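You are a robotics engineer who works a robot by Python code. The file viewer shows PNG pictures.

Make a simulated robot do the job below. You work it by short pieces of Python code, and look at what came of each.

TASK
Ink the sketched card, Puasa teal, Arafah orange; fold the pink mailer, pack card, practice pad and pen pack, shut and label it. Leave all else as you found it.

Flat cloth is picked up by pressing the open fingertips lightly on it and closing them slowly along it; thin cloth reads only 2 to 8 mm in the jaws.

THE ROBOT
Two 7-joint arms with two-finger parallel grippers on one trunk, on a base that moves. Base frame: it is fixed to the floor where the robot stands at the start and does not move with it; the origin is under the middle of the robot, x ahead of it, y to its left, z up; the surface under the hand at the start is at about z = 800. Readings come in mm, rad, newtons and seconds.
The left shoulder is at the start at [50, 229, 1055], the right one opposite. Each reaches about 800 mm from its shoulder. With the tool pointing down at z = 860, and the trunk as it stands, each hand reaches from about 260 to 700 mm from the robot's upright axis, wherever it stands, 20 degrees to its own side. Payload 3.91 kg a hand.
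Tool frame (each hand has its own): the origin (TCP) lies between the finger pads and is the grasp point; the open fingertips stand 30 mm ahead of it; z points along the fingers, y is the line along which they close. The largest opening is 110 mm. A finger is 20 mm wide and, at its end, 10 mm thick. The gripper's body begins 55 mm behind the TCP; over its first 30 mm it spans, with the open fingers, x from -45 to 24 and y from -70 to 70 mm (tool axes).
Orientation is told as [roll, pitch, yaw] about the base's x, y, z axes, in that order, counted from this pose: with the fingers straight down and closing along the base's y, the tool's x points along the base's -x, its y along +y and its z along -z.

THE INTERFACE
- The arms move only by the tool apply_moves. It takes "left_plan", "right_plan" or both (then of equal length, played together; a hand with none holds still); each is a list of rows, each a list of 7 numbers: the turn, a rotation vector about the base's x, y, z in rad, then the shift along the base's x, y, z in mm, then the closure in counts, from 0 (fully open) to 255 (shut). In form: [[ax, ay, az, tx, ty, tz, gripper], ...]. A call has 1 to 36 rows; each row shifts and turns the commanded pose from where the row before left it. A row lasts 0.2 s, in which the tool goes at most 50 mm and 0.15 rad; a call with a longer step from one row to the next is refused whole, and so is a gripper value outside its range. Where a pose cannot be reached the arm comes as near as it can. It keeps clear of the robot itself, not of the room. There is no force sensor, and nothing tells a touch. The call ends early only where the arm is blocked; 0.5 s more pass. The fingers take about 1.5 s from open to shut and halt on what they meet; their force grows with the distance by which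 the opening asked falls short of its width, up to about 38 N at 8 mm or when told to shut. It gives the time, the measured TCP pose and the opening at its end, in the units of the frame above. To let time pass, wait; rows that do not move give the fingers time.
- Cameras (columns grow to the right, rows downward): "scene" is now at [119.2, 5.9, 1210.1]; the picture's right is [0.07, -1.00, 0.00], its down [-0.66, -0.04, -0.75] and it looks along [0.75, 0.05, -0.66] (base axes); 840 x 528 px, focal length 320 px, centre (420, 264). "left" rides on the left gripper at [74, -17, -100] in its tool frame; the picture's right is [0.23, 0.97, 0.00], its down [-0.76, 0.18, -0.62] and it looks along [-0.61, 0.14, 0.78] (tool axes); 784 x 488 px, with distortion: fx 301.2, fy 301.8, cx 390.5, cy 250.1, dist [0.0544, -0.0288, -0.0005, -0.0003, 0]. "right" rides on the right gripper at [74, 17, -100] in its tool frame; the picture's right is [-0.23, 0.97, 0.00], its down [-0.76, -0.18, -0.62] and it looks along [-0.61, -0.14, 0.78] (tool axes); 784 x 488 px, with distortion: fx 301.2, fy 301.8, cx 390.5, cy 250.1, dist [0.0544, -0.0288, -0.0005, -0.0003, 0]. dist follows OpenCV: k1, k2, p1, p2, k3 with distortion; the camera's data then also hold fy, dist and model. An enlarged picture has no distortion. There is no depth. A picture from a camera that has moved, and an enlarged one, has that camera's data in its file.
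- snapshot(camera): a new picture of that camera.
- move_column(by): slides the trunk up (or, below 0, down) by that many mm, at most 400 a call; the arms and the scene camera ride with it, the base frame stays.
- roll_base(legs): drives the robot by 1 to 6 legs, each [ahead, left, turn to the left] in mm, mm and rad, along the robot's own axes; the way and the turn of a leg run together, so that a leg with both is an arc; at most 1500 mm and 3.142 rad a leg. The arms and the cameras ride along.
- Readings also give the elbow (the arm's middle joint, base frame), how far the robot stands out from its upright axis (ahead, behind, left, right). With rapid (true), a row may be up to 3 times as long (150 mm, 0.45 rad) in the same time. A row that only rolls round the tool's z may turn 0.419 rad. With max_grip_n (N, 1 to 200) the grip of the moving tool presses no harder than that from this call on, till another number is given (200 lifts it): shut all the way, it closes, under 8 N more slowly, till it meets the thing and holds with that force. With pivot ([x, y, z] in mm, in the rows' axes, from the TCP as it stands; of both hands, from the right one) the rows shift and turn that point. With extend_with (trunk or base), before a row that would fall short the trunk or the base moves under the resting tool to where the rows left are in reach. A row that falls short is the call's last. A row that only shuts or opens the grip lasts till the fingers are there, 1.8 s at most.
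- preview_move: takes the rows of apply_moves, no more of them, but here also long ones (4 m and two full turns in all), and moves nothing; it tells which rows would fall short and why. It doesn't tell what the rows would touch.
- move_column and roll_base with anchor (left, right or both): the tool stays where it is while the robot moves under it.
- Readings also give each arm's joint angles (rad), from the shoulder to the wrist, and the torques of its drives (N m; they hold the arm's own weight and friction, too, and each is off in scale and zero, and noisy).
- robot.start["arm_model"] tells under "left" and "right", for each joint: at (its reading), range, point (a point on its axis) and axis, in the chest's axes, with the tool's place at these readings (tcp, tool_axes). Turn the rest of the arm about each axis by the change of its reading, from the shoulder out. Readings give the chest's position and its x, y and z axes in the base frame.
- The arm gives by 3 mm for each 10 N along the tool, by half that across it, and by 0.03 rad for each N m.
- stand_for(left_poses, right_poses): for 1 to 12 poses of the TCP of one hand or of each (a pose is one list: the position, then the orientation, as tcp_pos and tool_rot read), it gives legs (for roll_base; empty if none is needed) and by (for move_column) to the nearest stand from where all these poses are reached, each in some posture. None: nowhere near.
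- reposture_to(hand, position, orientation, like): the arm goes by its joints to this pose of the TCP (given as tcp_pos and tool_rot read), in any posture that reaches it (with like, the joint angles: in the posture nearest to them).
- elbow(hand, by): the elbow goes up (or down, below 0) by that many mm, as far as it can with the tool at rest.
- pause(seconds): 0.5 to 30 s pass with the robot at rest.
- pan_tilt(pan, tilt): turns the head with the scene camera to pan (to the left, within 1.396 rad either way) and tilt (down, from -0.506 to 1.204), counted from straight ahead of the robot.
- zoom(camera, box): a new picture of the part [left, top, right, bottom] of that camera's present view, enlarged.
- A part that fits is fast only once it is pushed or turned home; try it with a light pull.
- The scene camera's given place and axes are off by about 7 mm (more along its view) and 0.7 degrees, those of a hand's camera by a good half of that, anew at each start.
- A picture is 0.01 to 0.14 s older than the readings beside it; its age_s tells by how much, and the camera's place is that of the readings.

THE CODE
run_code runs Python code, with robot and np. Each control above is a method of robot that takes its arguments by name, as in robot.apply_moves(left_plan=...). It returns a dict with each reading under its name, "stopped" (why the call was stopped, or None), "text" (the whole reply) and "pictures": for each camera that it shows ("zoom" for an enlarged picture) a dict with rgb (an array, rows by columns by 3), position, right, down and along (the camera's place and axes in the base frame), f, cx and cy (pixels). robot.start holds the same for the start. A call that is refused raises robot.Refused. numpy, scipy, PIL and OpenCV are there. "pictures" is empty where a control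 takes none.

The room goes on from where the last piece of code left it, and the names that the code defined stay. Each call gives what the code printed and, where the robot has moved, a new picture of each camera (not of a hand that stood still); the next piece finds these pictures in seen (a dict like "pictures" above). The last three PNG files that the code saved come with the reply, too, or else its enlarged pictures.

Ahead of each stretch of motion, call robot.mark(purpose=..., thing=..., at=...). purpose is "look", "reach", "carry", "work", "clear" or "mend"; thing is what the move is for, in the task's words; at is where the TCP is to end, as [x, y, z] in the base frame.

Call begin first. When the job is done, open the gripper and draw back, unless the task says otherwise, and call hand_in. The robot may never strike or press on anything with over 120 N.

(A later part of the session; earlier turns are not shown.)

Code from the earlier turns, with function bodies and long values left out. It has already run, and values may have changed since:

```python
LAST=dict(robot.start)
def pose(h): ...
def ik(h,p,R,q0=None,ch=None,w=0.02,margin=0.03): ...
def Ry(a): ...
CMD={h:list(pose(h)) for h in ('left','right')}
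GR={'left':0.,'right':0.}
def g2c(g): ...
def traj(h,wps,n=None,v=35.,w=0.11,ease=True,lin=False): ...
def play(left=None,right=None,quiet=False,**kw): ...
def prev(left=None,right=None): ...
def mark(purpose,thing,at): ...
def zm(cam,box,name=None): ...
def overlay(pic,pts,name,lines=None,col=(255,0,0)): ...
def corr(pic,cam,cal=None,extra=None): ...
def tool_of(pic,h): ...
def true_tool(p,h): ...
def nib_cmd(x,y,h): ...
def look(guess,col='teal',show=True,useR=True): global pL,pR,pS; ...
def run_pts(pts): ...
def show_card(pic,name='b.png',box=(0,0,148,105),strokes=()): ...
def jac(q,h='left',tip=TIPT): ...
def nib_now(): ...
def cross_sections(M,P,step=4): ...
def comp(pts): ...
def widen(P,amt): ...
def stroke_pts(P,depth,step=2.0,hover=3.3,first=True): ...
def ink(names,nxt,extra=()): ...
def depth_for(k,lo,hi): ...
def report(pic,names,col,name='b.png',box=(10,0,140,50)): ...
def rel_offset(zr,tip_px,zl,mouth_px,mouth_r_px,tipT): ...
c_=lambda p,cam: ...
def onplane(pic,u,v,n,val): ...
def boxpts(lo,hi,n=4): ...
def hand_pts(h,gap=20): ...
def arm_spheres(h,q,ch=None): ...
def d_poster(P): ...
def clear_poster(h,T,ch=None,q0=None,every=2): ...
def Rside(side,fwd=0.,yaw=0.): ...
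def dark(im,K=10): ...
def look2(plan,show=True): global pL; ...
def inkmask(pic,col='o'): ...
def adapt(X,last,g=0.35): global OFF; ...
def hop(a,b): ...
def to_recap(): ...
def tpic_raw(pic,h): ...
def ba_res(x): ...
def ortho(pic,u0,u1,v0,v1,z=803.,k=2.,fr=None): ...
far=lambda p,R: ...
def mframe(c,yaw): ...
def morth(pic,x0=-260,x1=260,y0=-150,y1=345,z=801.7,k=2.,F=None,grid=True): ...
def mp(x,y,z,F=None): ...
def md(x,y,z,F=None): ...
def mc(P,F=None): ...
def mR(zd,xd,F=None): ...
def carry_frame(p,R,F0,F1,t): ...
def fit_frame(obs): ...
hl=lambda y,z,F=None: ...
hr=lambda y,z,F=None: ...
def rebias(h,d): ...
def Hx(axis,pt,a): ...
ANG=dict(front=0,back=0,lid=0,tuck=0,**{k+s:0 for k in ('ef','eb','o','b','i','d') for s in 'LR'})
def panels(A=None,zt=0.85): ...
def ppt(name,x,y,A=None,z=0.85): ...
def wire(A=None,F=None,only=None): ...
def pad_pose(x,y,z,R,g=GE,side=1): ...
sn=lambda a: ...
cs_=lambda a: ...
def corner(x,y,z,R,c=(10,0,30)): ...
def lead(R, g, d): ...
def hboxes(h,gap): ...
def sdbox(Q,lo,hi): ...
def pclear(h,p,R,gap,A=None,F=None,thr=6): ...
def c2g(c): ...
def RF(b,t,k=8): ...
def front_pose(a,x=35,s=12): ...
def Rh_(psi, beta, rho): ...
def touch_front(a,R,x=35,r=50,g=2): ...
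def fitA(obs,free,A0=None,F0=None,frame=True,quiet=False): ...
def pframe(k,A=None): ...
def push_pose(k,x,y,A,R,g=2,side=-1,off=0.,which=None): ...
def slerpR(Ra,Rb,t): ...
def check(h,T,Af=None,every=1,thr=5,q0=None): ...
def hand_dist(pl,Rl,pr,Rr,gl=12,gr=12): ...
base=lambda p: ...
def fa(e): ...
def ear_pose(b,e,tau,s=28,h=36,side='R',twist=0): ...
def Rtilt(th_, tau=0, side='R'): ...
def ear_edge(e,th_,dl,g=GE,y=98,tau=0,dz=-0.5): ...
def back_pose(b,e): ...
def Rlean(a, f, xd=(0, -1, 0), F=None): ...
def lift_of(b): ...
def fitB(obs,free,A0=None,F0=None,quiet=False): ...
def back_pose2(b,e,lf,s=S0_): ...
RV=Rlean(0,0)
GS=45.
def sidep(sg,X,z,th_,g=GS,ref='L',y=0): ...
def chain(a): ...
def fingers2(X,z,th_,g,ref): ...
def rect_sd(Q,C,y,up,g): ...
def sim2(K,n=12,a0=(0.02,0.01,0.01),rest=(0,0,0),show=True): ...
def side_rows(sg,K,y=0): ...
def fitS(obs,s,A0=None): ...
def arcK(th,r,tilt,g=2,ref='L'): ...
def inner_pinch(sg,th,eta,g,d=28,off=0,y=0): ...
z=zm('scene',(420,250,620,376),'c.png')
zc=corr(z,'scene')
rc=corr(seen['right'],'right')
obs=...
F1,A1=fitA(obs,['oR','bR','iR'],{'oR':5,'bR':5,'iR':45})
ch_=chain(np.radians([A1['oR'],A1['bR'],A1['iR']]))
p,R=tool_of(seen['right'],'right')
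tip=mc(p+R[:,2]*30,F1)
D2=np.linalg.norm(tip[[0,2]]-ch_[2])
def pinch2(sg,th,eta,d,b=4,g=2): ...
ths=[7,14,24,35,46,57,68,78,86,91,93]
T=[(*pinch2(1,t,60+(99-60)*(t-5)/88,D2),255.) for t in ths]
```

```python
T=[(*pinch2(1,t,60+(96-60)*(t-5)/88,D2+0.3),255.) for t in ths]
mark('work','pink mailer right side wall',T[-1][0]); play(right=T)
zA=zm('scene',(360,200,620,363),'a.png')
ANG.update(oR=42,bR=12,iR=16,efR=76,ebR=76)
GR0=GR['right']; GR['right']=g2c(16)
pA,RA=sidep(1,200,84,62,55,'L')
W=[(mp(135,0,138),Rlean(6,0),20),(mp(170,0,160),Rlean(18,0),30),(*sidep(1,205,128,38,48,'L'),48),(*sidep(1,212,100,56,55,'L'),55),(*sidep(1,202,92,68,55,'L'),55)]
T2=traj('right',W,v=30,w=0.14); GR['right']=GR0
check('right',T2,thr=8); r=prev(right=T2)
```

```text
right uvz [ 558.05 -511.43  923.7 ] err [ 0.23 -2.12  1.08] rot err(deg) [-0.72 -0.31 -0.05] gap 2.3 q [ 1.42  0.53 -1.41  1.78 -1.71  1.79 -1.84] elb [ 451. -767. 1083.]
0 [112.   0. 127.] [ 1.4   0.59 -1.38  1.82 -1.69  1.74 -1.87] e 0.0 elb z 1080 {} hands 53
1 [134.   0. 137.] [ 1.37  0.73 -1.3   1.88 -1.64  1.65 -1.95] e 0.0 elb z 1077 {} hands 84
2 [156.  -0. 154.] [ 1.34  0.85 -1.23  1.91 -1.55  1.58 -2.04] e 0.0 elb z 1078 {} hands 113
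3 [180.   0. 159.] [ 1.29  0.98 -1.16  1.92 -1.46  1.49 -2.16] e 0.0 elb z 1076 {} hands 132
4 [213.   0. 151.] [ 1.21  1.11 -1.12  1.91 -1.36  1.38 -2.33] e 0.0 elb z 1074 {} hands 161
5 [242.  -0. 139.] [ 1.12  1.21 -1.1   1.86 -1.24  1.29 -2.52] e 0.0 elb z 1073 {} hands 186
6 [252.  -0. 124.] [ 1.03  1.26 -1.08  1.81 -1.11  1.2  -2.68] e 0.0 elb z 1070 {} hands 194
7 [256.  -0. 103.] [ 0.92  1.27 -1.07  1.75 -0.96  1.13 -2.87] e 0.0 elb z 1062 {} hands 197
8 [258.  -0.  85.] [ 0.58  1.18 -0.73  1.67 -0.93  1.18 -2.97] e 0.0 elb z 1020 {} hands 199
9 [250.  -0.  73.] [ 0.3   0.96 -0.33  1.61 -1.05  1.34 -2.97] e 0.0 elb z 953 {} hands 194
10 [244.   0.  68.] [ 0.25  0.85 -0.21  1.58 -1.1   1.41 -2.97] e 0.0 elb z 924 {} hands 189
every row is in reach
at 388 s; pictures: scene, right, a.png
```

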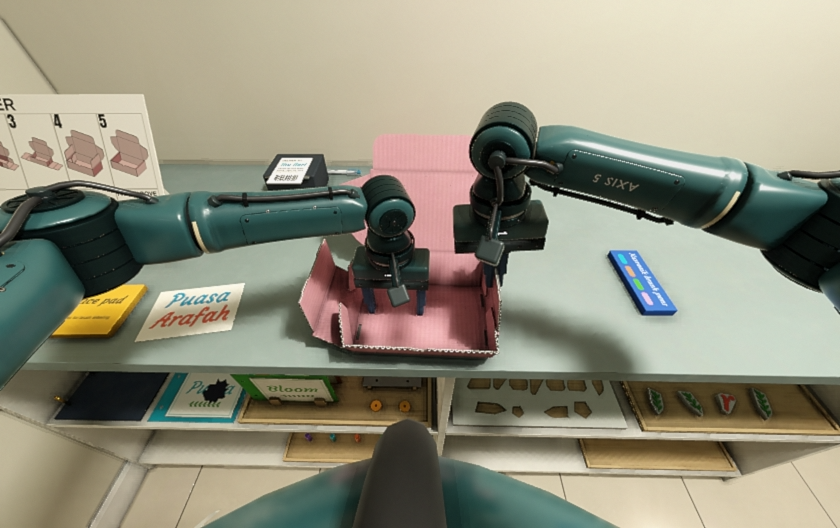

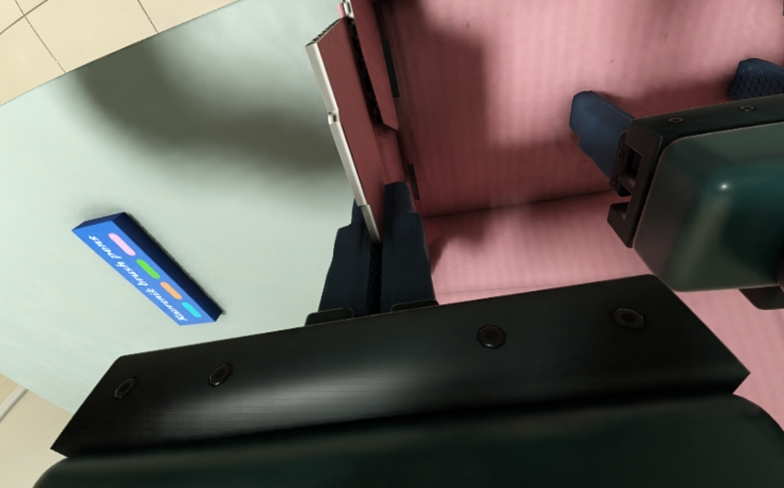

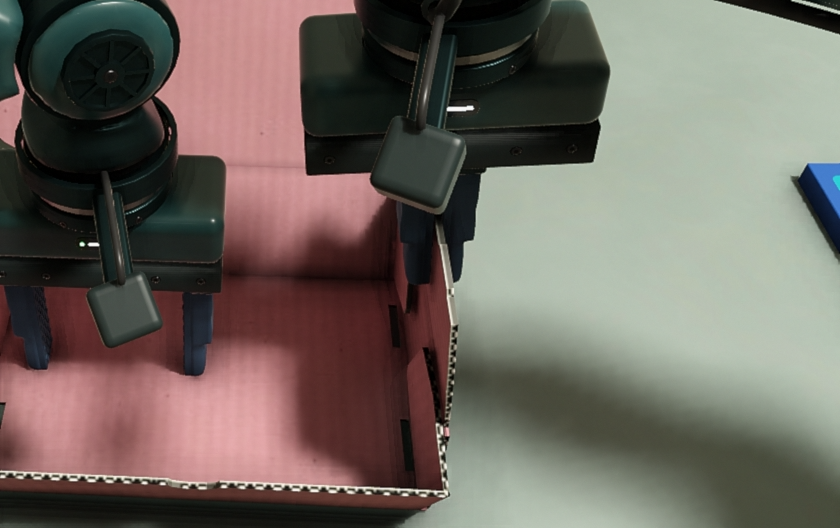

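```python
def sidep(sg,X,z,th_,g=GS,ref='L',y=0,f=0):
    R=Rlean(sg*th_,0)@Ry(-f); c=np.array([-10*np.sign(f),{'L':sg*(g/2+10),'Q':sg*g/2,'G':-sg*g/2,'C':0}[ref],30.])
    R0=Rlean(sg*th_,0); tipc=R@c
    return mp(sg*X,y,z)-(tipc-md(0,1,0)*(tipc@md(0,1,0)-(R@np.array([0,0,30.]))@md(0,1,0))),R
for f in (0,12,-12,20):
    q=np.array([1.12,1.21,-1.1,1.86,-1.24,1.29,-2.52])
    for X_,z_,t in [(202,92,66),(130,95,66),(86,111,66)]:
        p,R=sidep(1,X_,z_,t,55,'L',f=f); q,e,_,pts=ik('right',p,R,q); print(f,X_,q.round(2),round(e,1),'elb z',round(pts[3][2]),'wrist',mc(pts[5]).round(), [mc(p+R@np.array([sx*10,37.5,30])).round(1) for sx in (1,-1)])
```

```text
0 202 [ 0.28  0.91 -0.29  1.6  -1.07  1.36 -2.97] 0.0 elb z 939 wrist [418.   0. 147.] [array([202., -10.,  92.]), array([202.,  10.,  92.])]
0 130 [ 0.34  0.82 -0.38  1.71 -1.2   1.24 -2.82] 0.0 elb z 921 wrist [346.   0. 150.] [array([130., -10.,  95.]), array([130.,  10.,  95.])]
0 86 [ 0.4   0.76 -0.45  1.78 -1.28  1.19 -2.69] 0.0 elb z 914 wrist [302.   0. 166.] [array([ 86., -10., 111.]), array([ 86.,  10., 111.])]
12 202 [ 0.07  1.01 -0.22  1.78 -1.05  1.04 -2.97] 0.0 elb z 954 wrist [412. -46. 144.] [array([198.2,  -9.8,  90.3]), array([202. ,   9.8,  92. ])]
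12 130 [ 0.19  0.92 -0.37  1.89 -1.25  0.92 -2.77] 0.0 elb z 934 wrist [340. -46. 147.] [array([126.2,  -9.8,  93.3]), array([130. ,   9.8,  95. ])]
12 86 [ 0.29  0.86 -0.46  1.95 -1.39  0.88 -2.59] 0.0 elb z 925 wrist [296. -46. 163.] [array([ 82.2,  -9.8, 109.3]), array([ 86. ,   9.8, 111. ])]
-12 202 [ 0.45  0.77 -0.31  1.4  -1.15  1.67 -2.97] 0.0 elb z 925 wrist [412.  46. 144.] [array([202. ,  -9.8,  92. ]), array([198.2,   9.8,  90.3])]
-12 130 [ 0.47  0.67 -0.38  1.51 -1.22  1.55 -2.85] 0.0 elb z 909 wrist [340.  46. 147.] [array([130. ,  -9.8,  95. ]), array([126.2,   9.8,  93.3])]
-12 86 [ 0.51  0.61 -0.42  1.58 -1.27  1.49 -2.74] 0.0 elb z 904 wrist [296.  46. 163.] [array([ 86. ,  -9.8, 111. ]), array([ 82.2,   9.8, 109.3])]
20 202 [-0.07  1.06 -0.17  1.89 -1.06  0.81 -2.97] 0.0 elb z 966 wrist [403. -75. 140.] [array([195.8,  -9.4,  89.2]), array([202. ,   9.4,  92. ])]
20 130 [ 0.1   0.97 -0.37  2.   -1.34  0.71 -2.7 ] 0.0 elb z 942 wrist [331. -75. 143.] [array([123.8,  -9.4,  92.2]), array([130. ,   9.4,  95. ])]
20 86 [ 0.21  0.89 -0.47  2.06 -1.56  0.7  -2.46] 0.0 elb z 928 wrist [287. -75. 159.] [array([ 79.8,  -9.4, 108.2]), array([ 86. ,   9.4, 111. ])]
at 388 s; pictures: none, as the robot has not moved
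```

```python
GR0=GR['right']; GR['right']=g2c(16)
W=[(mp(135,0,138),Rlean(6,0),20),(mp(170,0,160),Rlean(18,0),30),(*sidep(1,207,128,38,48,'L'),48),(*sidep(1,213,102,54,55,'L'),55),(*sidep(1,203,93,66,55,'L'),55)]
T2=traj('right',W,v=26,w=0.1); GR['right']=GR0
r=prev(right=T2)
if 'every' in r['text']:
    mark('clear','pink mailer right side wall',T2[-1][0]); play(right=[(*CMD['right'],g2c(16))],quiet=True,max_grip_n=200); 
    mark('reach','pink mailer right side wall',T2[-1][0]); play(right=T2)
    z=zm('scene',(360,200,620,363),'c.png')
```

```text
every row is in reach
right uvz [ 553.15 -653.13  870.2 ] err [ 1.28 -0.02 -0.74] rot err(deg) [-0.22  0.01 -0.11] gap 54.6 q [ 0.34  0.99 -0.41  1.59 -0.98  1.29 -3.01] elb [ 254. -887.  956.]
at 392 s; pictures: scene, right, c.png
```

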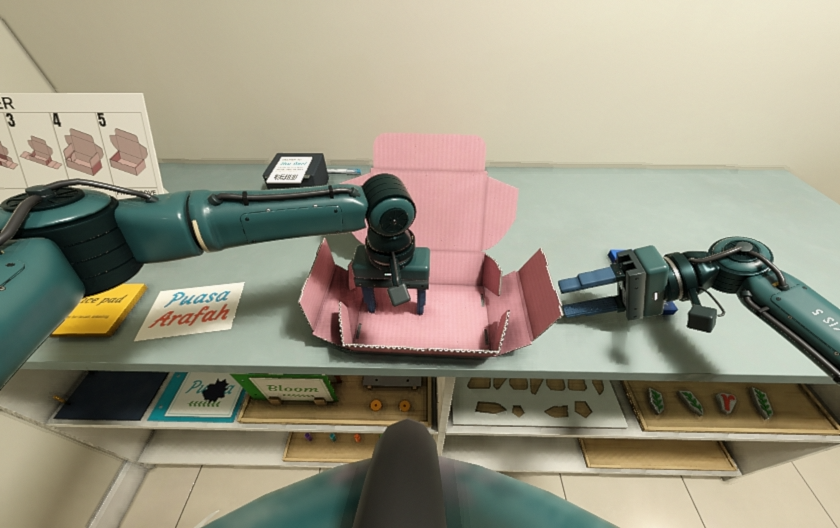

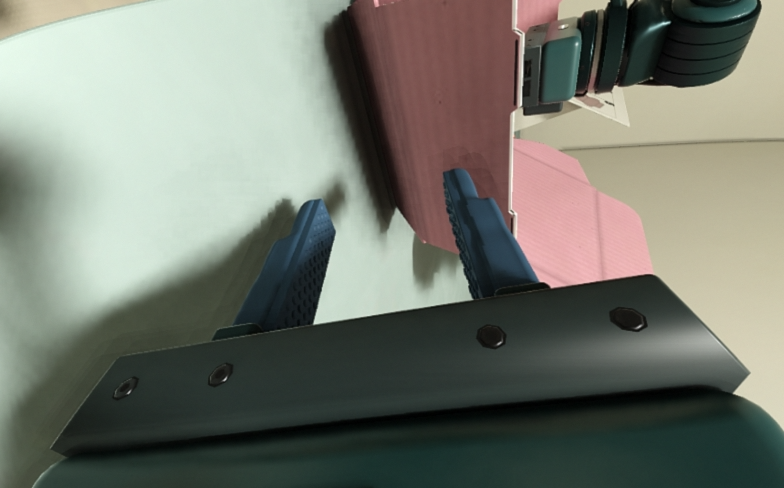

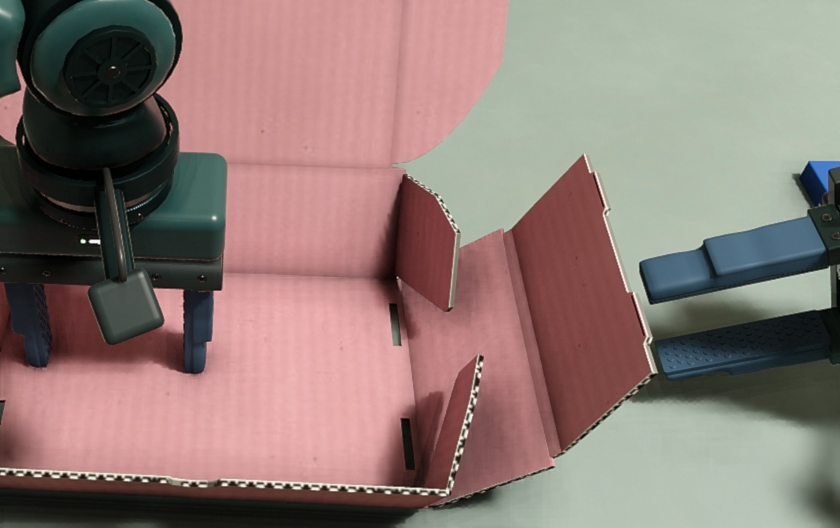

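```python
zc=corr(z,'scene'); rc=corr(seen['right'],'right')
obs=[(zc,(408,443),'floor',(104.7,-38)),(zc,(395,324),'floor',(104.7,38)),(zc,(655,373),'iR',(246.6,-66,.85)),(zc,(586,155),'iR',(246.6,66,.85)),(zc,(553,468),'oR',(176.8,-73.2,.85)),(zc,(502,230),'oR',(176.8,73.2,.85)),(zc,(557,455),'iR',(183.2,-69,.85)),(rc,(517,251),'iR',(246.6,66,0)),(rc,(425,243),'iR',(183.2,69,0)),
 (zc,(445,492),'front',(108,-136.8,.85)),(zc,(481,356),'efR',(175.6,-119,.85)),(zc,(458,232),'ebR',(175.6,119,.85)),(zc,(404,175),'ebR',(108,134,.85))]
s=corr(seen['scene'],'scene'); zs_=corr(zm('scene',(300,280,420,355),'d.png'),'scene')
F1,A1=fitA(obs,['oR','bR','iR','front','efR','back','ebR'])
print(chain(np.radians([A1['oR'],A1['bR'],A1['iR']])).round(1)); print(mc(pose('left')[0]),LAST['chest position'])
p,R=tool_of(seen['right'],'right'); print('tip by cam',mc(p+R[:,2]*30,F1).round(1),'cmd',mc(CMD['right'][0]+CMD['right'][1][:,2]*30,F1).round(1))
```

```text
centre [ 560.6 -408.3] yaw -2.81 {'oR': np.float64(44.0), 'bR': np.float64(14.1), 'iR': np.float64(12.3), 'front': np.float64(68.9), 'efR': np.float64(71.7), 'back': np.float64(57.2), 'ebR': np.float64(74.8)} res [-0.9  4.6  0.8  3.4 -5.9  0.8 -2.7 -2.2 -2.8  1.9  0.   0.2  2.3  0.6 -4.4 14.2  3.7 -3.8  2.4 -0.4 -0.4  1.1 -0.  -0.4  1.7  1.2]
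[[111.2   0.8]
 [158.4  46.4]
 [161.8  51.8]
 [183.1 111.5]]
[-46.34   8.83  32.7 ] [162.1, -390.5, 1118.0]
tip by cam [217.9   5.1  58.7] cmd [217.5   3.   58.7]
at 392 s; pictures: d.png
```

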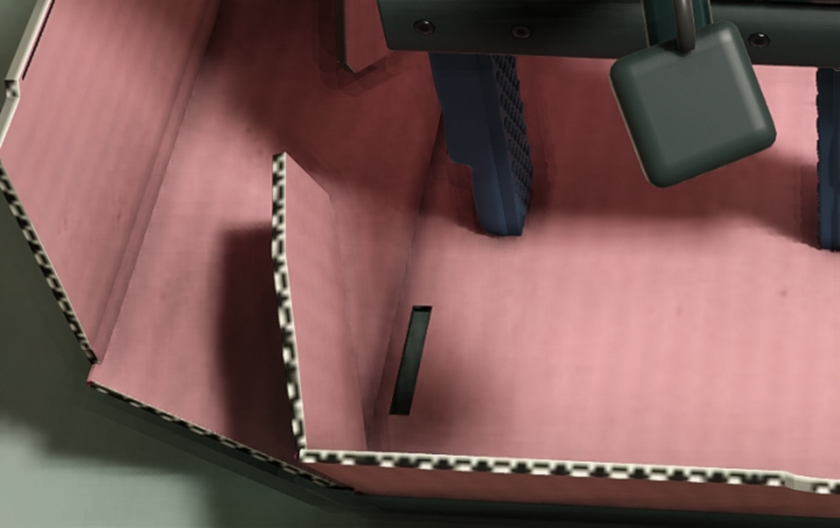

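```python
obs=[o for o in obs if o[1]!=(517,251)]+[(zs_,(411,360),'floor',(-104.7,-38)),(zs_,(302,454),'front',(-108,-136.8,.85)),(zs_,(89,381),'oL',(-176.8,-73.2,.85))]
F1,A1=fitA(obs,['oR','bR','iR','front','efR','back','ebR','oL'])
MF=F1; ANG.update(A1); print(chain(np.radians([A1['oR'],A1['bR'],A1['iR']])).round(1))
def gk(th,r,tilt,g): return (111.2+r*cs_(th)+0.95*sn(th),0.85+r*sn(th)-0.95*cs_(th),tilt,g,'G')
KR=[(188,93,66,55,'L'),(172,94,66,55,'L'),(156,95,66,55,'L'),(141,96,66,55,'L'),gk(47,52,66,55),gk(57,52,66,55),gk(67,52,66,55),gk(77,52,66,55),gk(85,52,66,55),gk(89.5,52,65,55)]
T=side_rows(1,KR)
for k,(p,R,g) in zip(KR,T):
    print(np.round(k[:3]),'Lc',mc(p+R@np.array([0,37.5,30]))[[0,2]].round(),'G',mc(p+R@np.array([0,-27.5,30]))[[0,2]].round(),{a:b for a,b in pclear('right',p,R,55,{'oR':0,'bR':0,'iR':0},thr=25).items() if 'table' in a},round(hand_dist(*CMD['left'],p,R,72,55)[0]))
r=prev(right=T)
```

```text
centre [ 561.9 -408.7] yaw -2.26 {'oR': np.float64(40.4), 'bR': np.float64(48.4), 'iR': np.float64(-22.2), 'front': np.float64(66.9), 'efR': np.float64(72.1), 'back': np.float64(58.8), 'ebR': np.float64(74.5), 'oL': np.float64(40.7)} res [ 0.1  0.6  0.4  0.   0.1  0.2  0.2 -0.9  2.8  0.1  2.4  0.3  0.9 -2.7  2.  -1.7  4.9  0.2  0.5 -1.5  0.   0.1  0.5 -1.2 -1.2 -0.5 -4.3 -0.5  0.2  0.3]
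[[111.2   0.8]
 [161.1  43.4]
 [161.3  49.8]
 [186.5 108. ]]
[188  93  66] Lc [188.  93.] G [214.  34.] {'f-:table': 24.5} 176
[172  94  66] Lc [172.  94.] G [198.  35.] {} 160
[156  95  66] Lc [156.  95.] G [182.  36.] {} 144
[141  96  66] Lc [141.  96.] G [167.  37.] {} 129
[147.  38.  66.] Lc [121.  98.] G [147.  38.] {} 109
[140.  44.  66.] Lc [114. 103.] G [140.  44.] {} 102
[132.  48.  66.] Lc [106. 108.] G [132.  48.] {} 94
[124.  51.  66.] Lc [ 97. 111.] G [124.  51.] {} 85
[117.  53.  66.] Lc [ 90. 112.] G [117.  53.] {} 78
[113.  53.  65.] Lc [ 85. 112.] G [113.  53.] {} 73
every row is in reach
at 392 s; pictures: scene
```

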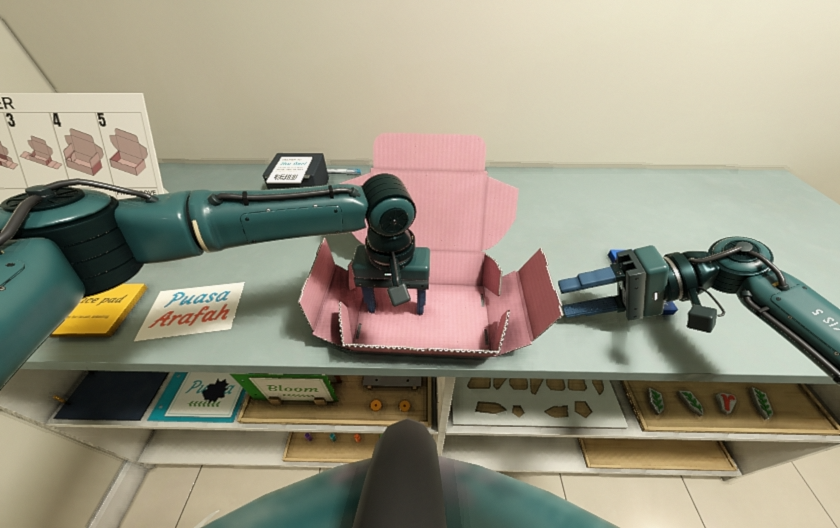

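```python
mark('work','pink mailer right side wall',T[-1][0]); play(right=T)
z=zm('scene',(400,220,600,346),'c.png')
```

```text
right uvz [ 556.34 -536.2   891.9 ] err [-0.56  0.54  1.46] rot err(deg) [-0.26 -0.1  -0.16] gap 54.6 q [ 0.48  0.84 -0.57  1.79 -1.22  1.11 -2.7 ] elb [ 293. -854.  934.]
at 395 s; pictures: scene, right, c.png
```

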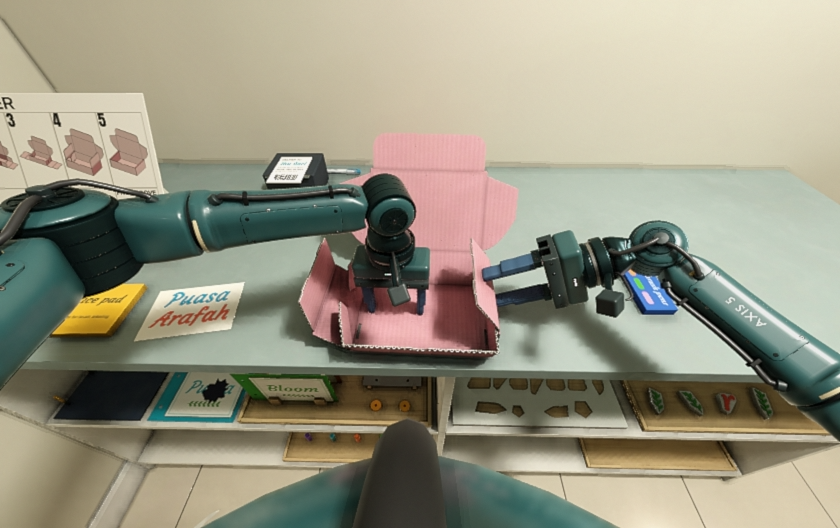

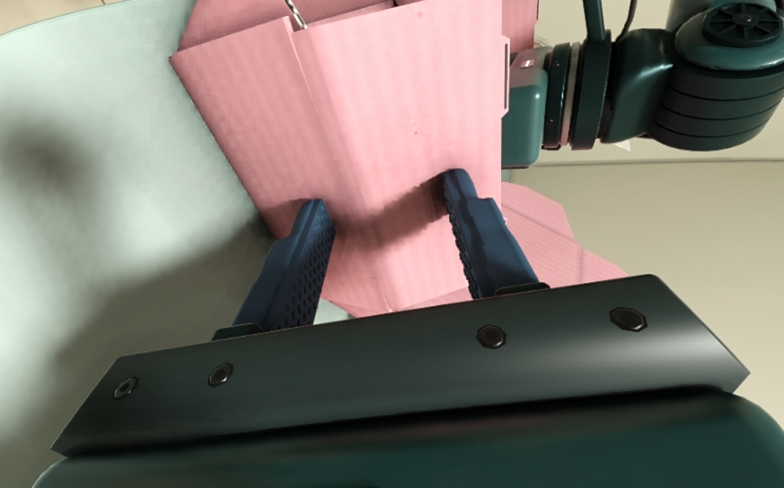

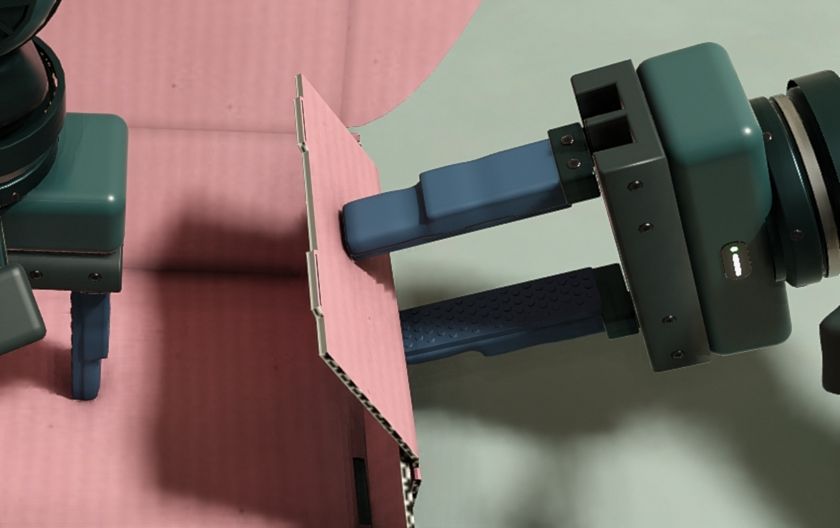

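```python
KR=[(112.3,53.5,58,55),(112.3,55,50,55),(112.3,55.5,42,54),(112.3,56,35,52),(112.3,55,28,50.5),(112.3,53.5,21,49),(112.3,52,15,48),(112.3,50,10,46)]
T=side_rows(1,[k+('G',) for k in KR])
print([round(hand_dist(*CMD['left'],p,R,72,50)[0]) for p,R,g in T])
r=prev(right=T)
if 'every' in r['text']:
    mark('work','pink mailer right inner wall',T[-1][0]); play(right=T)
    z=zm('scene',(380,230,580,376),'c.png')
```

```text
[67, 60, 54, 50, 47, 45, 45, 35]
every row is in reach
right uvz [ 559.99 -498.37  900.5 ] err [ 1.77  5.08 16.96] rot err(deg) [ 2.62 -1.14 -0.13] gap 48.3 q [ 1.07  0.6  -1.05  1.85 -1.84  1.67 -1.97] elb [ 411. -789.  998.]
at 397 s; pictures: scene, right, c.png
```

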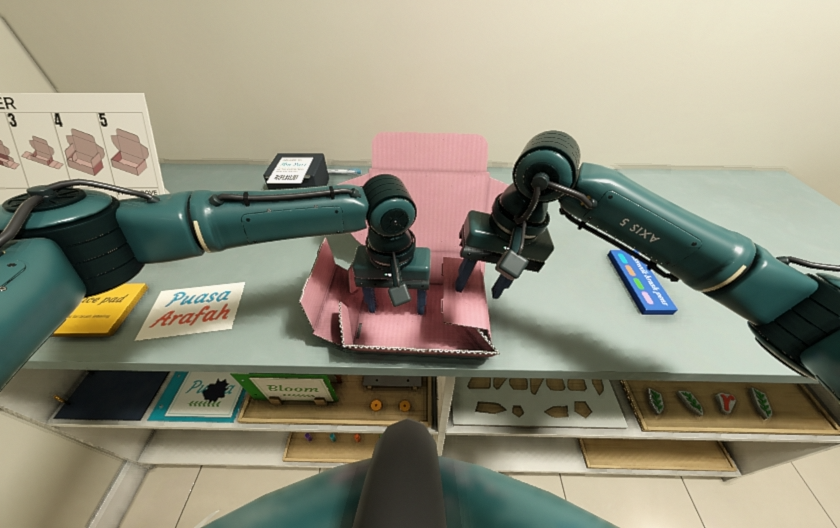

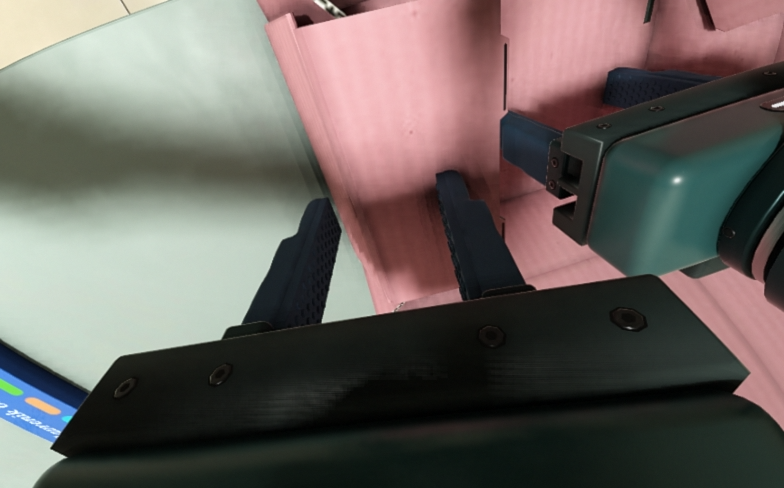

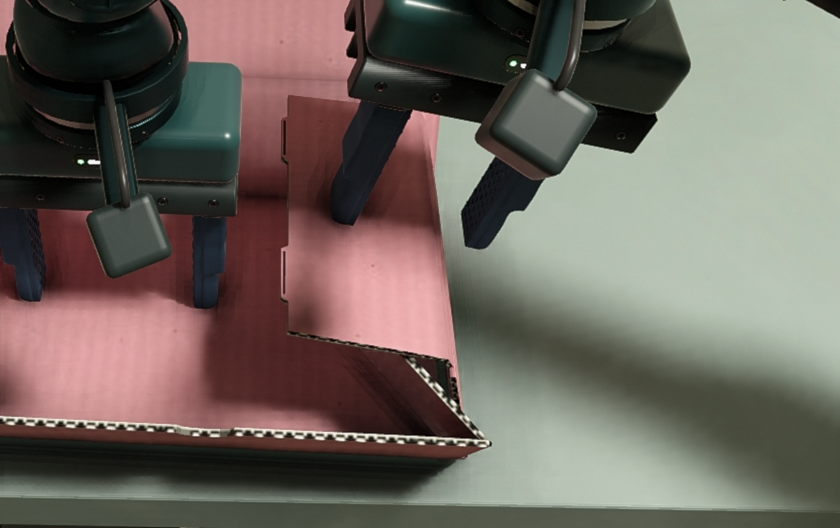

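```python
KB=[(112.3,55,18,49,'G'),(112.3,57,26,51,'G'),(112.5,56,34,53,'G'),(113,55,42,55,'G'),(116,54,50,55,'G'),(124,51,57,55,'G'),(137,46,62,55,'G'),(140,97,65,55,'L'),(165,95,66,55,'L'),(186,93,66,55,'L')]
TR=side_rows(1,KB)
RLy=Rlean(0,0,(-1,0,0))
WL=[(mp(-50,5,60),None,None),(mp(-62,5,118),slerpR(RV,RLy,.25),78),(mp(-100,5,122),slerpR(RV,RLy,.8),86),(mp(-119,5,118),RLy,88)]
TL=traj('left',WL,v=30,w=0.15)
TL=[(*CMD['left'],GR['left'])]*8+TL
for p,R,g in TL[8:]: print(mc(p).round(),pclear('left',p,R,c2g(g),thr=8))
r=prev(left=TL,right=TR)
if 'every' in r['text']:
    mark('mend','pink mailer right side wall and left ears',TL[-1][0]); play(left=TL,right=TR)
    z=zm('scene',(280,200,620,414),'c.png')
```

```text
[-49.   5.  40.] {}
[-51.   5.  68.] {}
[-55.   5.  95.] {}
[-60.   5. 115.] {}
[-65.   5. 119.] {}
[-71.   5. 120.] {}
[-77.   5. 121.] {}
[-83.   5. 121.] {}
[-90.   5. 122.] {}
[-97.   5. 122.] {}
[-105.    5.  121.] {}
[-114.    5.  119.] {}
[-119.    5.  118.] {}
every row is in reach
left uvz [ 574.14 -291.71  918.3 ] err [ 2.51 -1.75  0.3 ] rot err(deg) [-0.06 -0.17  0.  ] gap 87.3 q [ 1.54  0.55 -1.55  1.73  1.54 -1.58 -0.46] elb [ 433.  -28. 1107.]
right uvz [ 554.8  -635.71  870.  ] err [ 1.85  1.44 -0.94] rot err(deg) [-0.39  0.19  0.07] gap 54.5 q [ 0.38  0.99 -0.47  1.63 -0.99  1.25 -2.98] elb [ 256. -887.  958.]
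at 403 s; pictures: scene, right, left, c.png
```

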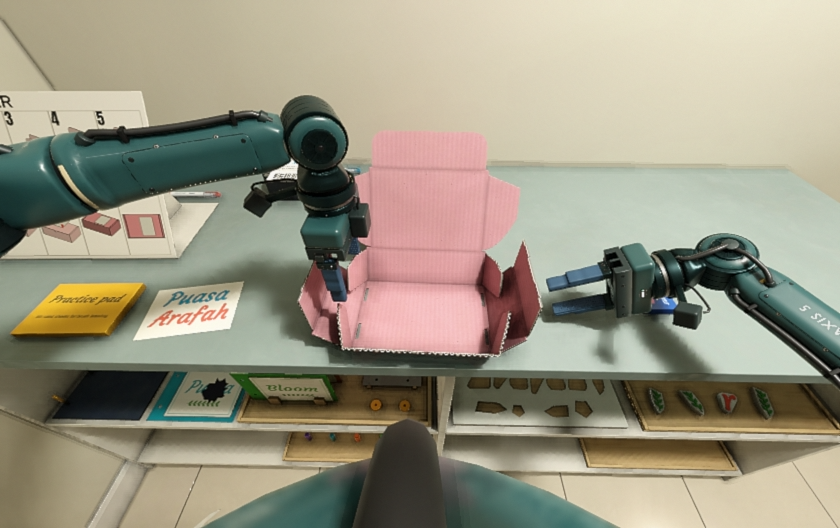

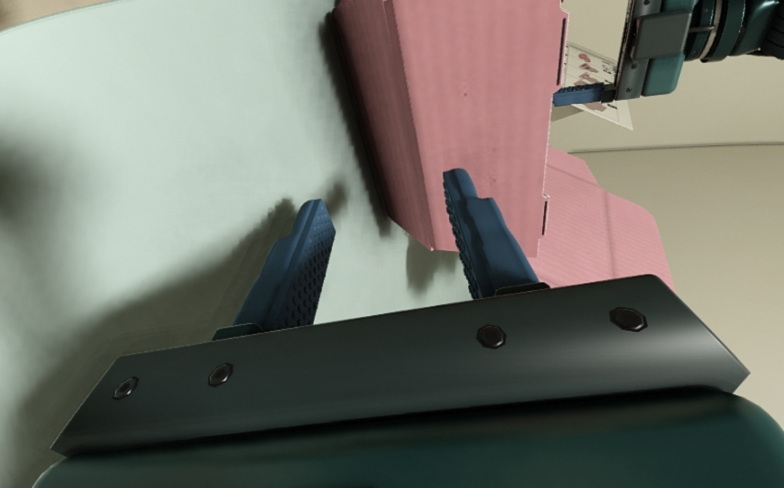

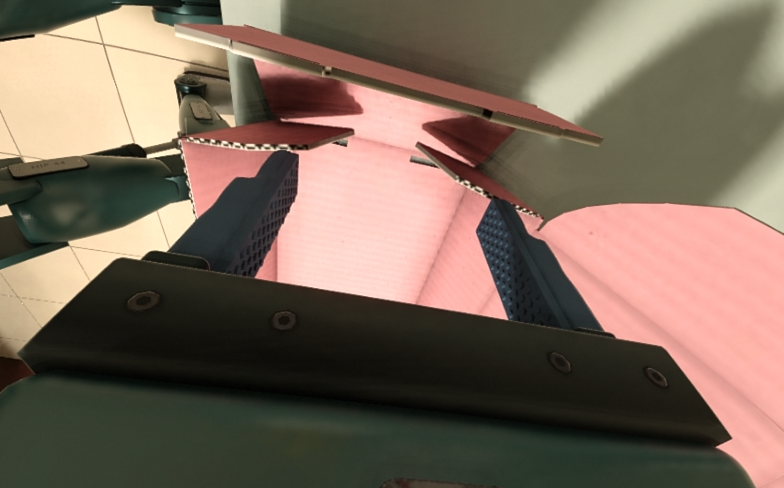

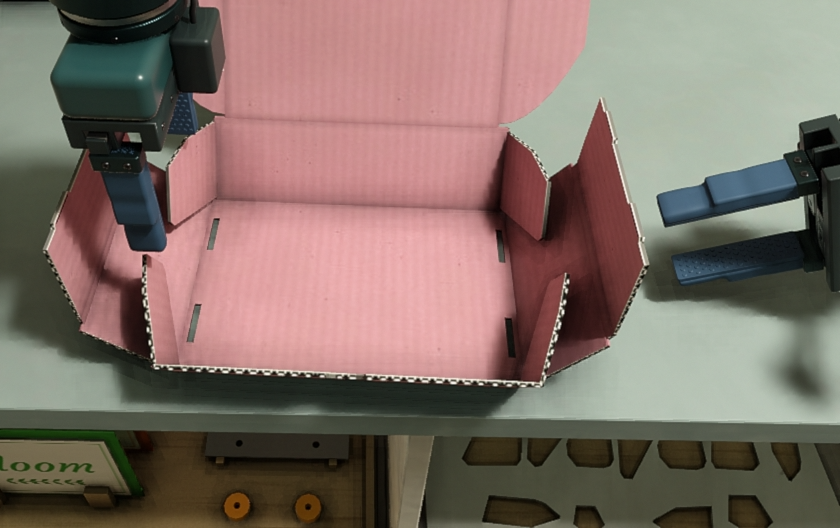

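```python
zc=corr(z,'scene'); lc=corr(seen['left'],'left'); rc=corr(seen['right'],'right'); zl=zm('left',(160,60,580,321),'a.png'); zlc=corr(zl,'left')
obs=[(zc,(213,234),'floor',(-104.7,38)),(zc,(194,323),'floor',(-104.7,-38)),(zc,(510,338),'floor',(104.7,-38)),(zc,(501,246),'floor',(104.7,38)),
 (zc,(154,367),'front',(-108,-136.8,.85)),(zc,(542,385),'front',(108,-136.8,.85)),(zc,(146,256),'efL',(-175.6,-119,.85)),(zc,(567,274),'efR',(175.6,-119,.85)),(zc,(549,182),'ebR',(175.6,119,.85)),(zc,(508,132),'ebR',(108,134,.85)),(zc,(168,165),'ebL',(-175.6,119,.85)),(zc,(215,121),'ebL',(-108,134,.85)),
 (zc,(45,251),'iL',(-246.6,-66,.85)),(zc,(79,331),'oL',(-176.8,-73.2,.85)),(zc,(647,268),'iR',(246.6,-66,.85)),(zc,(603,97),'iR',(246.6,66,.85)),(zc,(609,348),'oR',(176.8,-73.2,.85)),
 (lc,(183,139),'efL',(-108,-134,.85)),(lc,(543,218),'ebL',(-108,134,.85)),(lc,(175,33),'iL',(-246.6,-66,.85)),(lc,(601,143),'iL',(-246.6,66,.85))]
F1,A1=fitA(obs,['front','back','efL','efR','ebL','ebR','oL','bL','oR','bR'],{'iR':15,'bR':30})
MF=F1; ANG.update(A1)
overlay(zlc,[],'b.png',wire(only=['efL','ebL','iL']))
for k,sg in (('efL',-1),('ebL',1)): print(k,[ppt(k,-x,sg*y).round(1) for x,y in [(150,132),(158,128),(175.6,119),(172,74.5)]])
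p,R=tool_of(seen['left'],'left'); print('by cam',mc(p).round(1),'cmd',mc(CMD['left'][0]).round(1))
```

```text
centre [ 561.3 -409.2] yaw -2.36 {'front': np.float64(62.1), 'back': np.float64(61.3), 'efL': np.float64(75.4), 'efR': np.float64(73.7), 'ebL': np.float64(73.7), 'ebR': np.float64(75.1), 'oL': np.float64(39.6), 'bL': np.float64(39.2), 'oR': np.float64(52.8), 'bR': np.float64(21.0)} res [ 0.8 -0.4  0.3 -0.2  1.1  0.1  0.4  0.3 -0.9 -0.9  1.7  0.7 -0.5 -2.4  0.1 -0.4 -0.1 -1.2  1.2 -0.1  0.  -0.   0.6 -0.5  3.3 -1.1  0.7  0.2  0.1 -3.   0.1
  0.1  2.  -0.5  0.7 -4.7 -3.  -3.9 -0.5 -2.9 -1.2  1.6]
efL [array([-118.6,  -64.1,   72.9]), array([-120.6,  -55.4,   73. ]), array([-125.1,  -36.1,   73. ]), array([-124.1,  -18.4,   32. ])]
ebL [array([-119.8,   65.5,   72.8]), array([-122.1,   56.8,   73. ]), array([-127. ,   37.7,   73.2]), array([-126. ,   19.3,   32.6])]
by cam [-117.2    7.5  118. ] cmd [-119.5    5.4  118. ]
at 403 s; pictures: a.png, b.png
```

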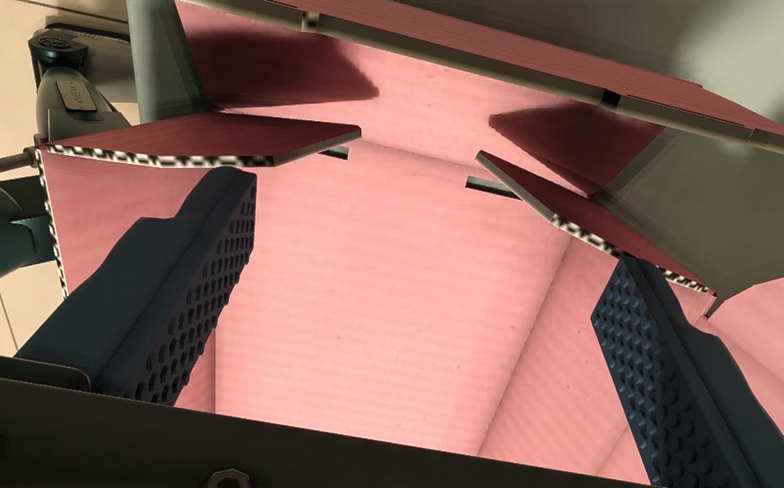

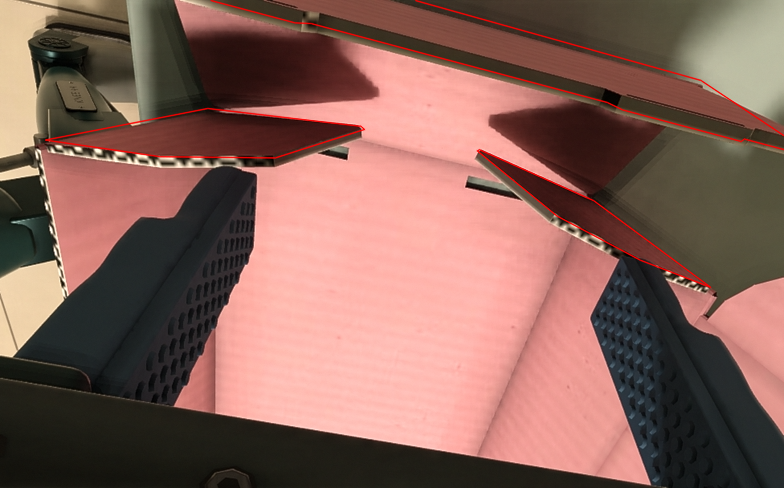

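```python
def ears_pose(al,e,pre,dx=-1,dy=-1):
    s_,h_=50,56; a=s_*sn(e)
    Y_=72+h_*sn(al)-a*cs_(al); z_=0.85+h_*cs_(al)+a*sn(al); X_=-108-s_*cs_(e)
    return mp(X_+dx,dy,z_-pre+30),RLy,2*Y_-20
E1=[(28.3,75,-5),(28.3,75,0),(28.3,75,3),(26,80,3.3),(23.5,86,3.3),(21,92,3.3),(18,97,3.3),(15,101,3.3)]
E2=[(12,104,3.3),(9,106,3.3),(6,108,3.3),(3,108,3.5),(0.5,108,4),(-1.4,108,6)]
def erows(E): return [(p,R,g2c(g)) for p,R,g in [ears_pose(*k) for k in E]]
for k in E1+E2: p,R,g=ears_pose(*k); print(k,mc(p).round(1),round(g,1))
T=erows(E1); T=[(CMD['left'][0]*0.5+T[0][0]*0.5,RLy,T[0][2])]+T
r=prev(left=T)
if 'every' in r['text']:
    mark('work','pink mailer left ears',erows(E2)[-1][0]); play(left=T)
    z=zm('scene',(280,200,620,414),'c.png')
```

```text
(28.3, 75, -5) [-121.9   -1.   108.1] 92.1
(28.3, 75, 0) [-121.9   -1.   103.1] 92.1
(28.3, 75, 3) [-121.9   -1.   100.1] 92.1
(26, 80, 3.3) [-117.7   -1.    99.5] 84.6
(23.5, 86, 3.3) [-112.5   -1.    98.8] 77.2
(21, 92, 3.3) [-107.3   -1.    97.7] 70.8
(18, 97, 3.3) [-102.9   -1.    96.1] 64.2
(15, 101, 3.3) [-99.5  -1.   94.3] 58.2
(12, 104, 3.3) [-96.9  -1.   92.4] 52.4
(9, 106, 3.3) [-95.2  -1.   90.4] 46.6
(6, 108, 3.3) [-93.5  -1.   88.2] 41.1
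(3, 108, 3.5) [-93.5  -1.   85.8] 34.9
(0.5, 108, 4) [-93.5  -1.   83.3] 29.9
(-1.4, 108, 6) [-93.5  -1.   79.7] 26.2
every row is in reach
left uvz [ 566.06 -308.98  897.6 ] err [1.63 0.75 3.25] rot err(deg) [ 0.05 -0.23  0.23] gap 58.3 q [ 1.5   0.51 -1.57  1.73  1.5  -1.55 -0.41] elb [ 437.  -39. 1095.]
at 405 s; pictures: scene, left, c.png
```

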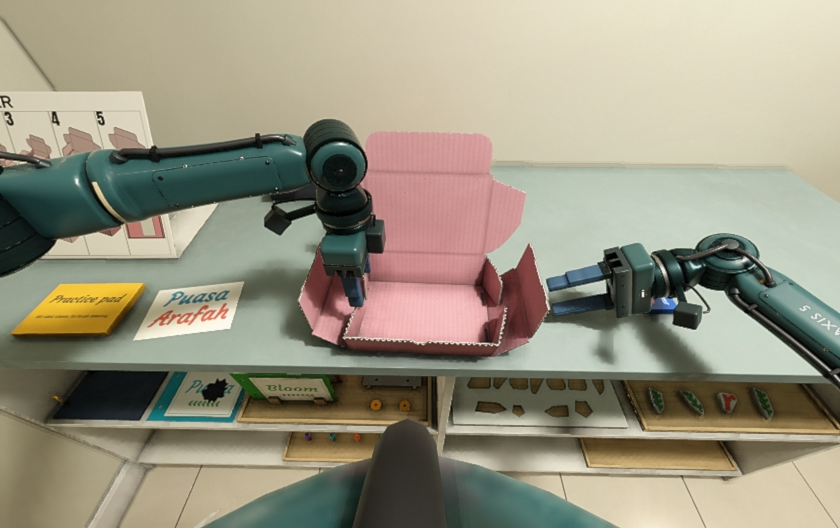

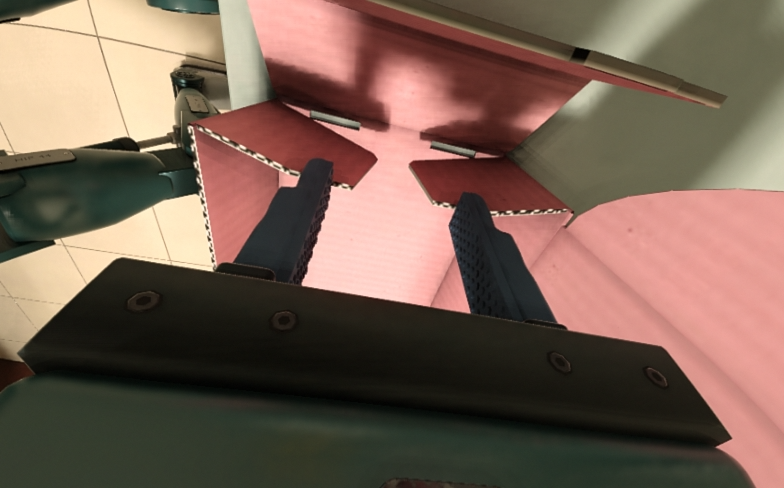

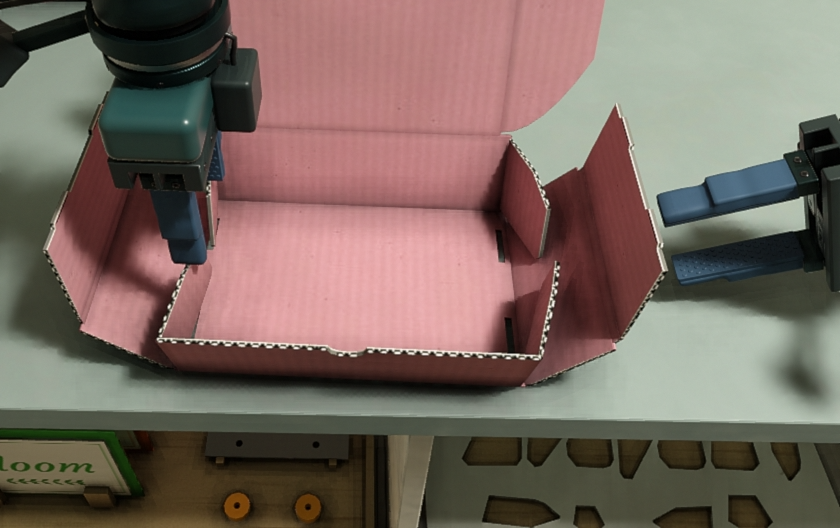

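```python
zc=corr(z,'scene'); lc=corr(seen['left'],'left')
obs=[(zc,(510,335),'floor',(104.7,-38)),(zc,(501,246),'floor',(104.7,38)),(lc,(335,119),'floor',(-104.7,-38)),(lc,(453,149),'floor',(-104.7,38)),
 (zc,(159,341),'front',(-108,-136.8,.85)),(zc,(540,358),'front',(108,-136.8,.85)),(zc,(557,263),'efR',(175.6,-119,.85)),(zc,(548,209),'ebR',(175.6,119,.85)),(zc,(512,139),'ebR',(108,134,.85)),
 (zc,(666,271),'iR',(246.6,-66,.85)),(zc,(617,104),'iR',(246.6,66,.85)),(zc,(614,351),'oR',(176.8,-73.2,.85)),(lc,(352,187),'efL',(-175.6,-119,.85)),(lc,(435,204),'ebL',(-175.6,119,.85)),(lc,(571,211),'ebL',(-108,134,.85))]
F1,A1=fitA(obs,['front','back','efL','efR','ebL','ebR','oR','bR'])
print(pclear('left',*pose('left'),58.3,A1,F1))
if min(A1['front'],A1['back'])>70:
    T=erows(E2); play(left=T)
    z=zm('scene',(280,200,620,414),'c.png')
```

```text
centre [ 561.9 -409.1] yaw -2.57 {'front': np.float64(74.5), 'back': np.float64(74.3), 'efL': np.float64(100.4), 'efR': np.float64(75.2), 'ebL': np.float64(99.7), 'ebR': np.float64(75.7), 'oR': np.float64(48.3), 'bR': np.float64(19.9)} res [ 0.7  2.7  0.4  0.   0.5 -0.3  1.  -0.1 -2.5 -1.9  1.6  1.2  0.3 -1.  -0.1 -0.8  0.2 -0.  -1.  -0.7  1.6 -1.7  1.8 -0.3 -0.2 -0.1 -0.1 -0.  -0.6 -2.2]
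{'f+:ebL': -0.7, 'f-:efL': -1.2}
left uvz [ 565.43 -316.96  885.9 ] err [ 1.23 -1.32  6.23] rot err(deg) [-0.13 -0.4  -0.11] gap 25.4 q [ 1.48  0.49 -1.58  1.72  1.47 -1.53 -0.4 ] elb [ 437.  -42. 1088.]
at 407 s; pictures: scene, left, c.png
```

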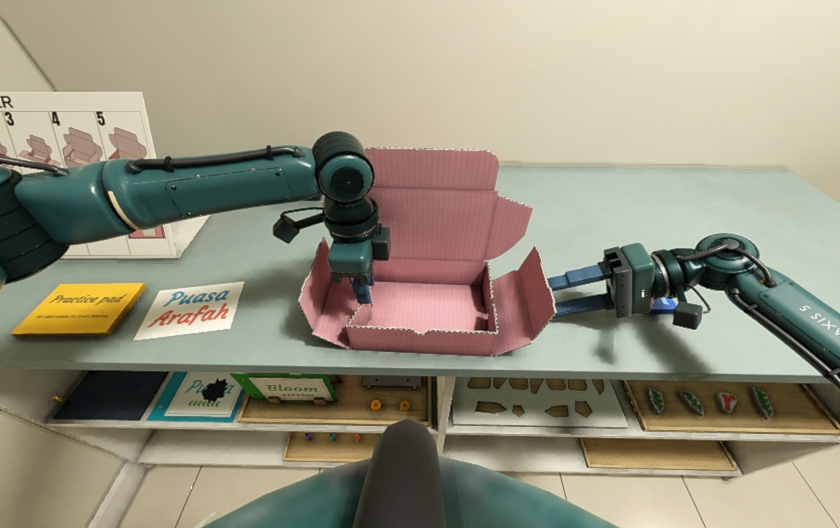

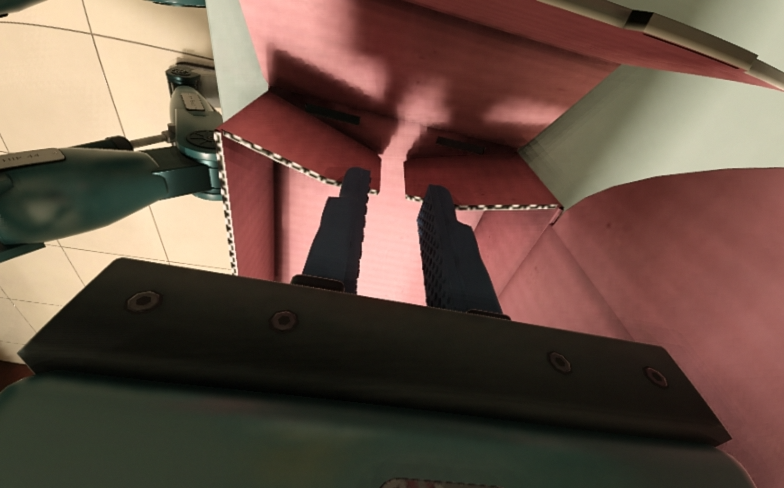

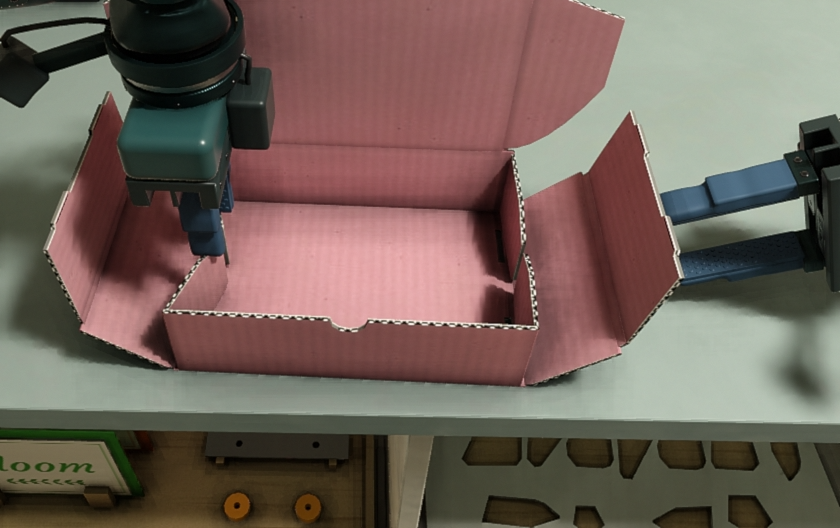

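```python
zc=corr(z,'scene'); lc=corr(seen['left'],'left')
obs=[(zc,(176,368),'front',(-108,-72,0)),(zc,(525,385),'front',(108,-72,0)),(zc,(165,312),'front',(-108,-136.8,.85)),(zc,(535,328),'front',(108,-136.8,.85)),(zc,(512,152),'ebR',(108,134,.85)),(zc,(624,19),'dR',(156.2,197)),
 (zc,(681,280),'iR',(246.6,-66,.85)),(zc,(632,111),'iR',(246.6,66,.85)),(zc,(619,354),'oR',(176.8,-73.2,.85)),(zc,(582,173),'oR',(176.8,73.2,.85)),(lc,(220,130),'efL',(-108,-134,.85)),(lc,(561,208),'ebL',(-108,134,.85)),(lc,(331,116),'floor',(-104.7,-38)),(lc,(461,146),'floor',(-104.7,38))]
F1,A1=fitA(obs,['front','back','oR','bR'],{'front':90,'back':90})
MF=F1; ANG.update(A1); ANG.update(efL=108,ebL=108,efR=88,ebR=88); print(chain(np.radians([A1['oR'],A1['bR'],A1['iR']])).round(1))
KR=[(172,94,66,55,'L'),(156,95,66,55,'L'),(141,96,66,55,'L'),gk(47,52,66,55),gk(57,52,66,55),gk(67,52,66,55),gk(77,52,66,55),gk(84,52,66,55),gk(89,52,64,55)]
T=side_rows(1,KR); r=prev(right=T)
if 'every' in r['text']:
    mark('work','pink mailer right side wall',T[-1][0]); play(right=T)
    z=zm('scene',(380,230,580,376),'c.png')
```

```text
centre [ 559.6 -410.6] yaw -2.21 {'front': np.float64(91.9), 'back': np.float64(75.9), 'oR': np.float64(45.2), 'bR': np.float64(18.4)} res [  5.    5.2  -1.1   4.7   0.6   0.    7.    1.1   1.9 -10.2 -25.2  44.9   1.4  -3.2  -0.3  -2.8   3.8   1.1   0.9  -1.2   0.1   4.9  20.8   4.9  -2.2   1.5
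  -4.7   2.5]
[[111.2   0.8]
 [157.4  47.4]
 [160.2  53.2]
 [172.7 115.3]]
every row is in reach
right uvz [ 555.13 -538.78  890.4 ] err [ 0.42 -0.31 -0.29] rot err(deg) [-0.52 -0.09  0.09] gap 54.5 q [ 0.51  0.87 -0.61  1.8  -1.21  1.1  -2.69] elb [ 293. -860.  942.]
at 409 s; pictures: scene, right, c.png
```

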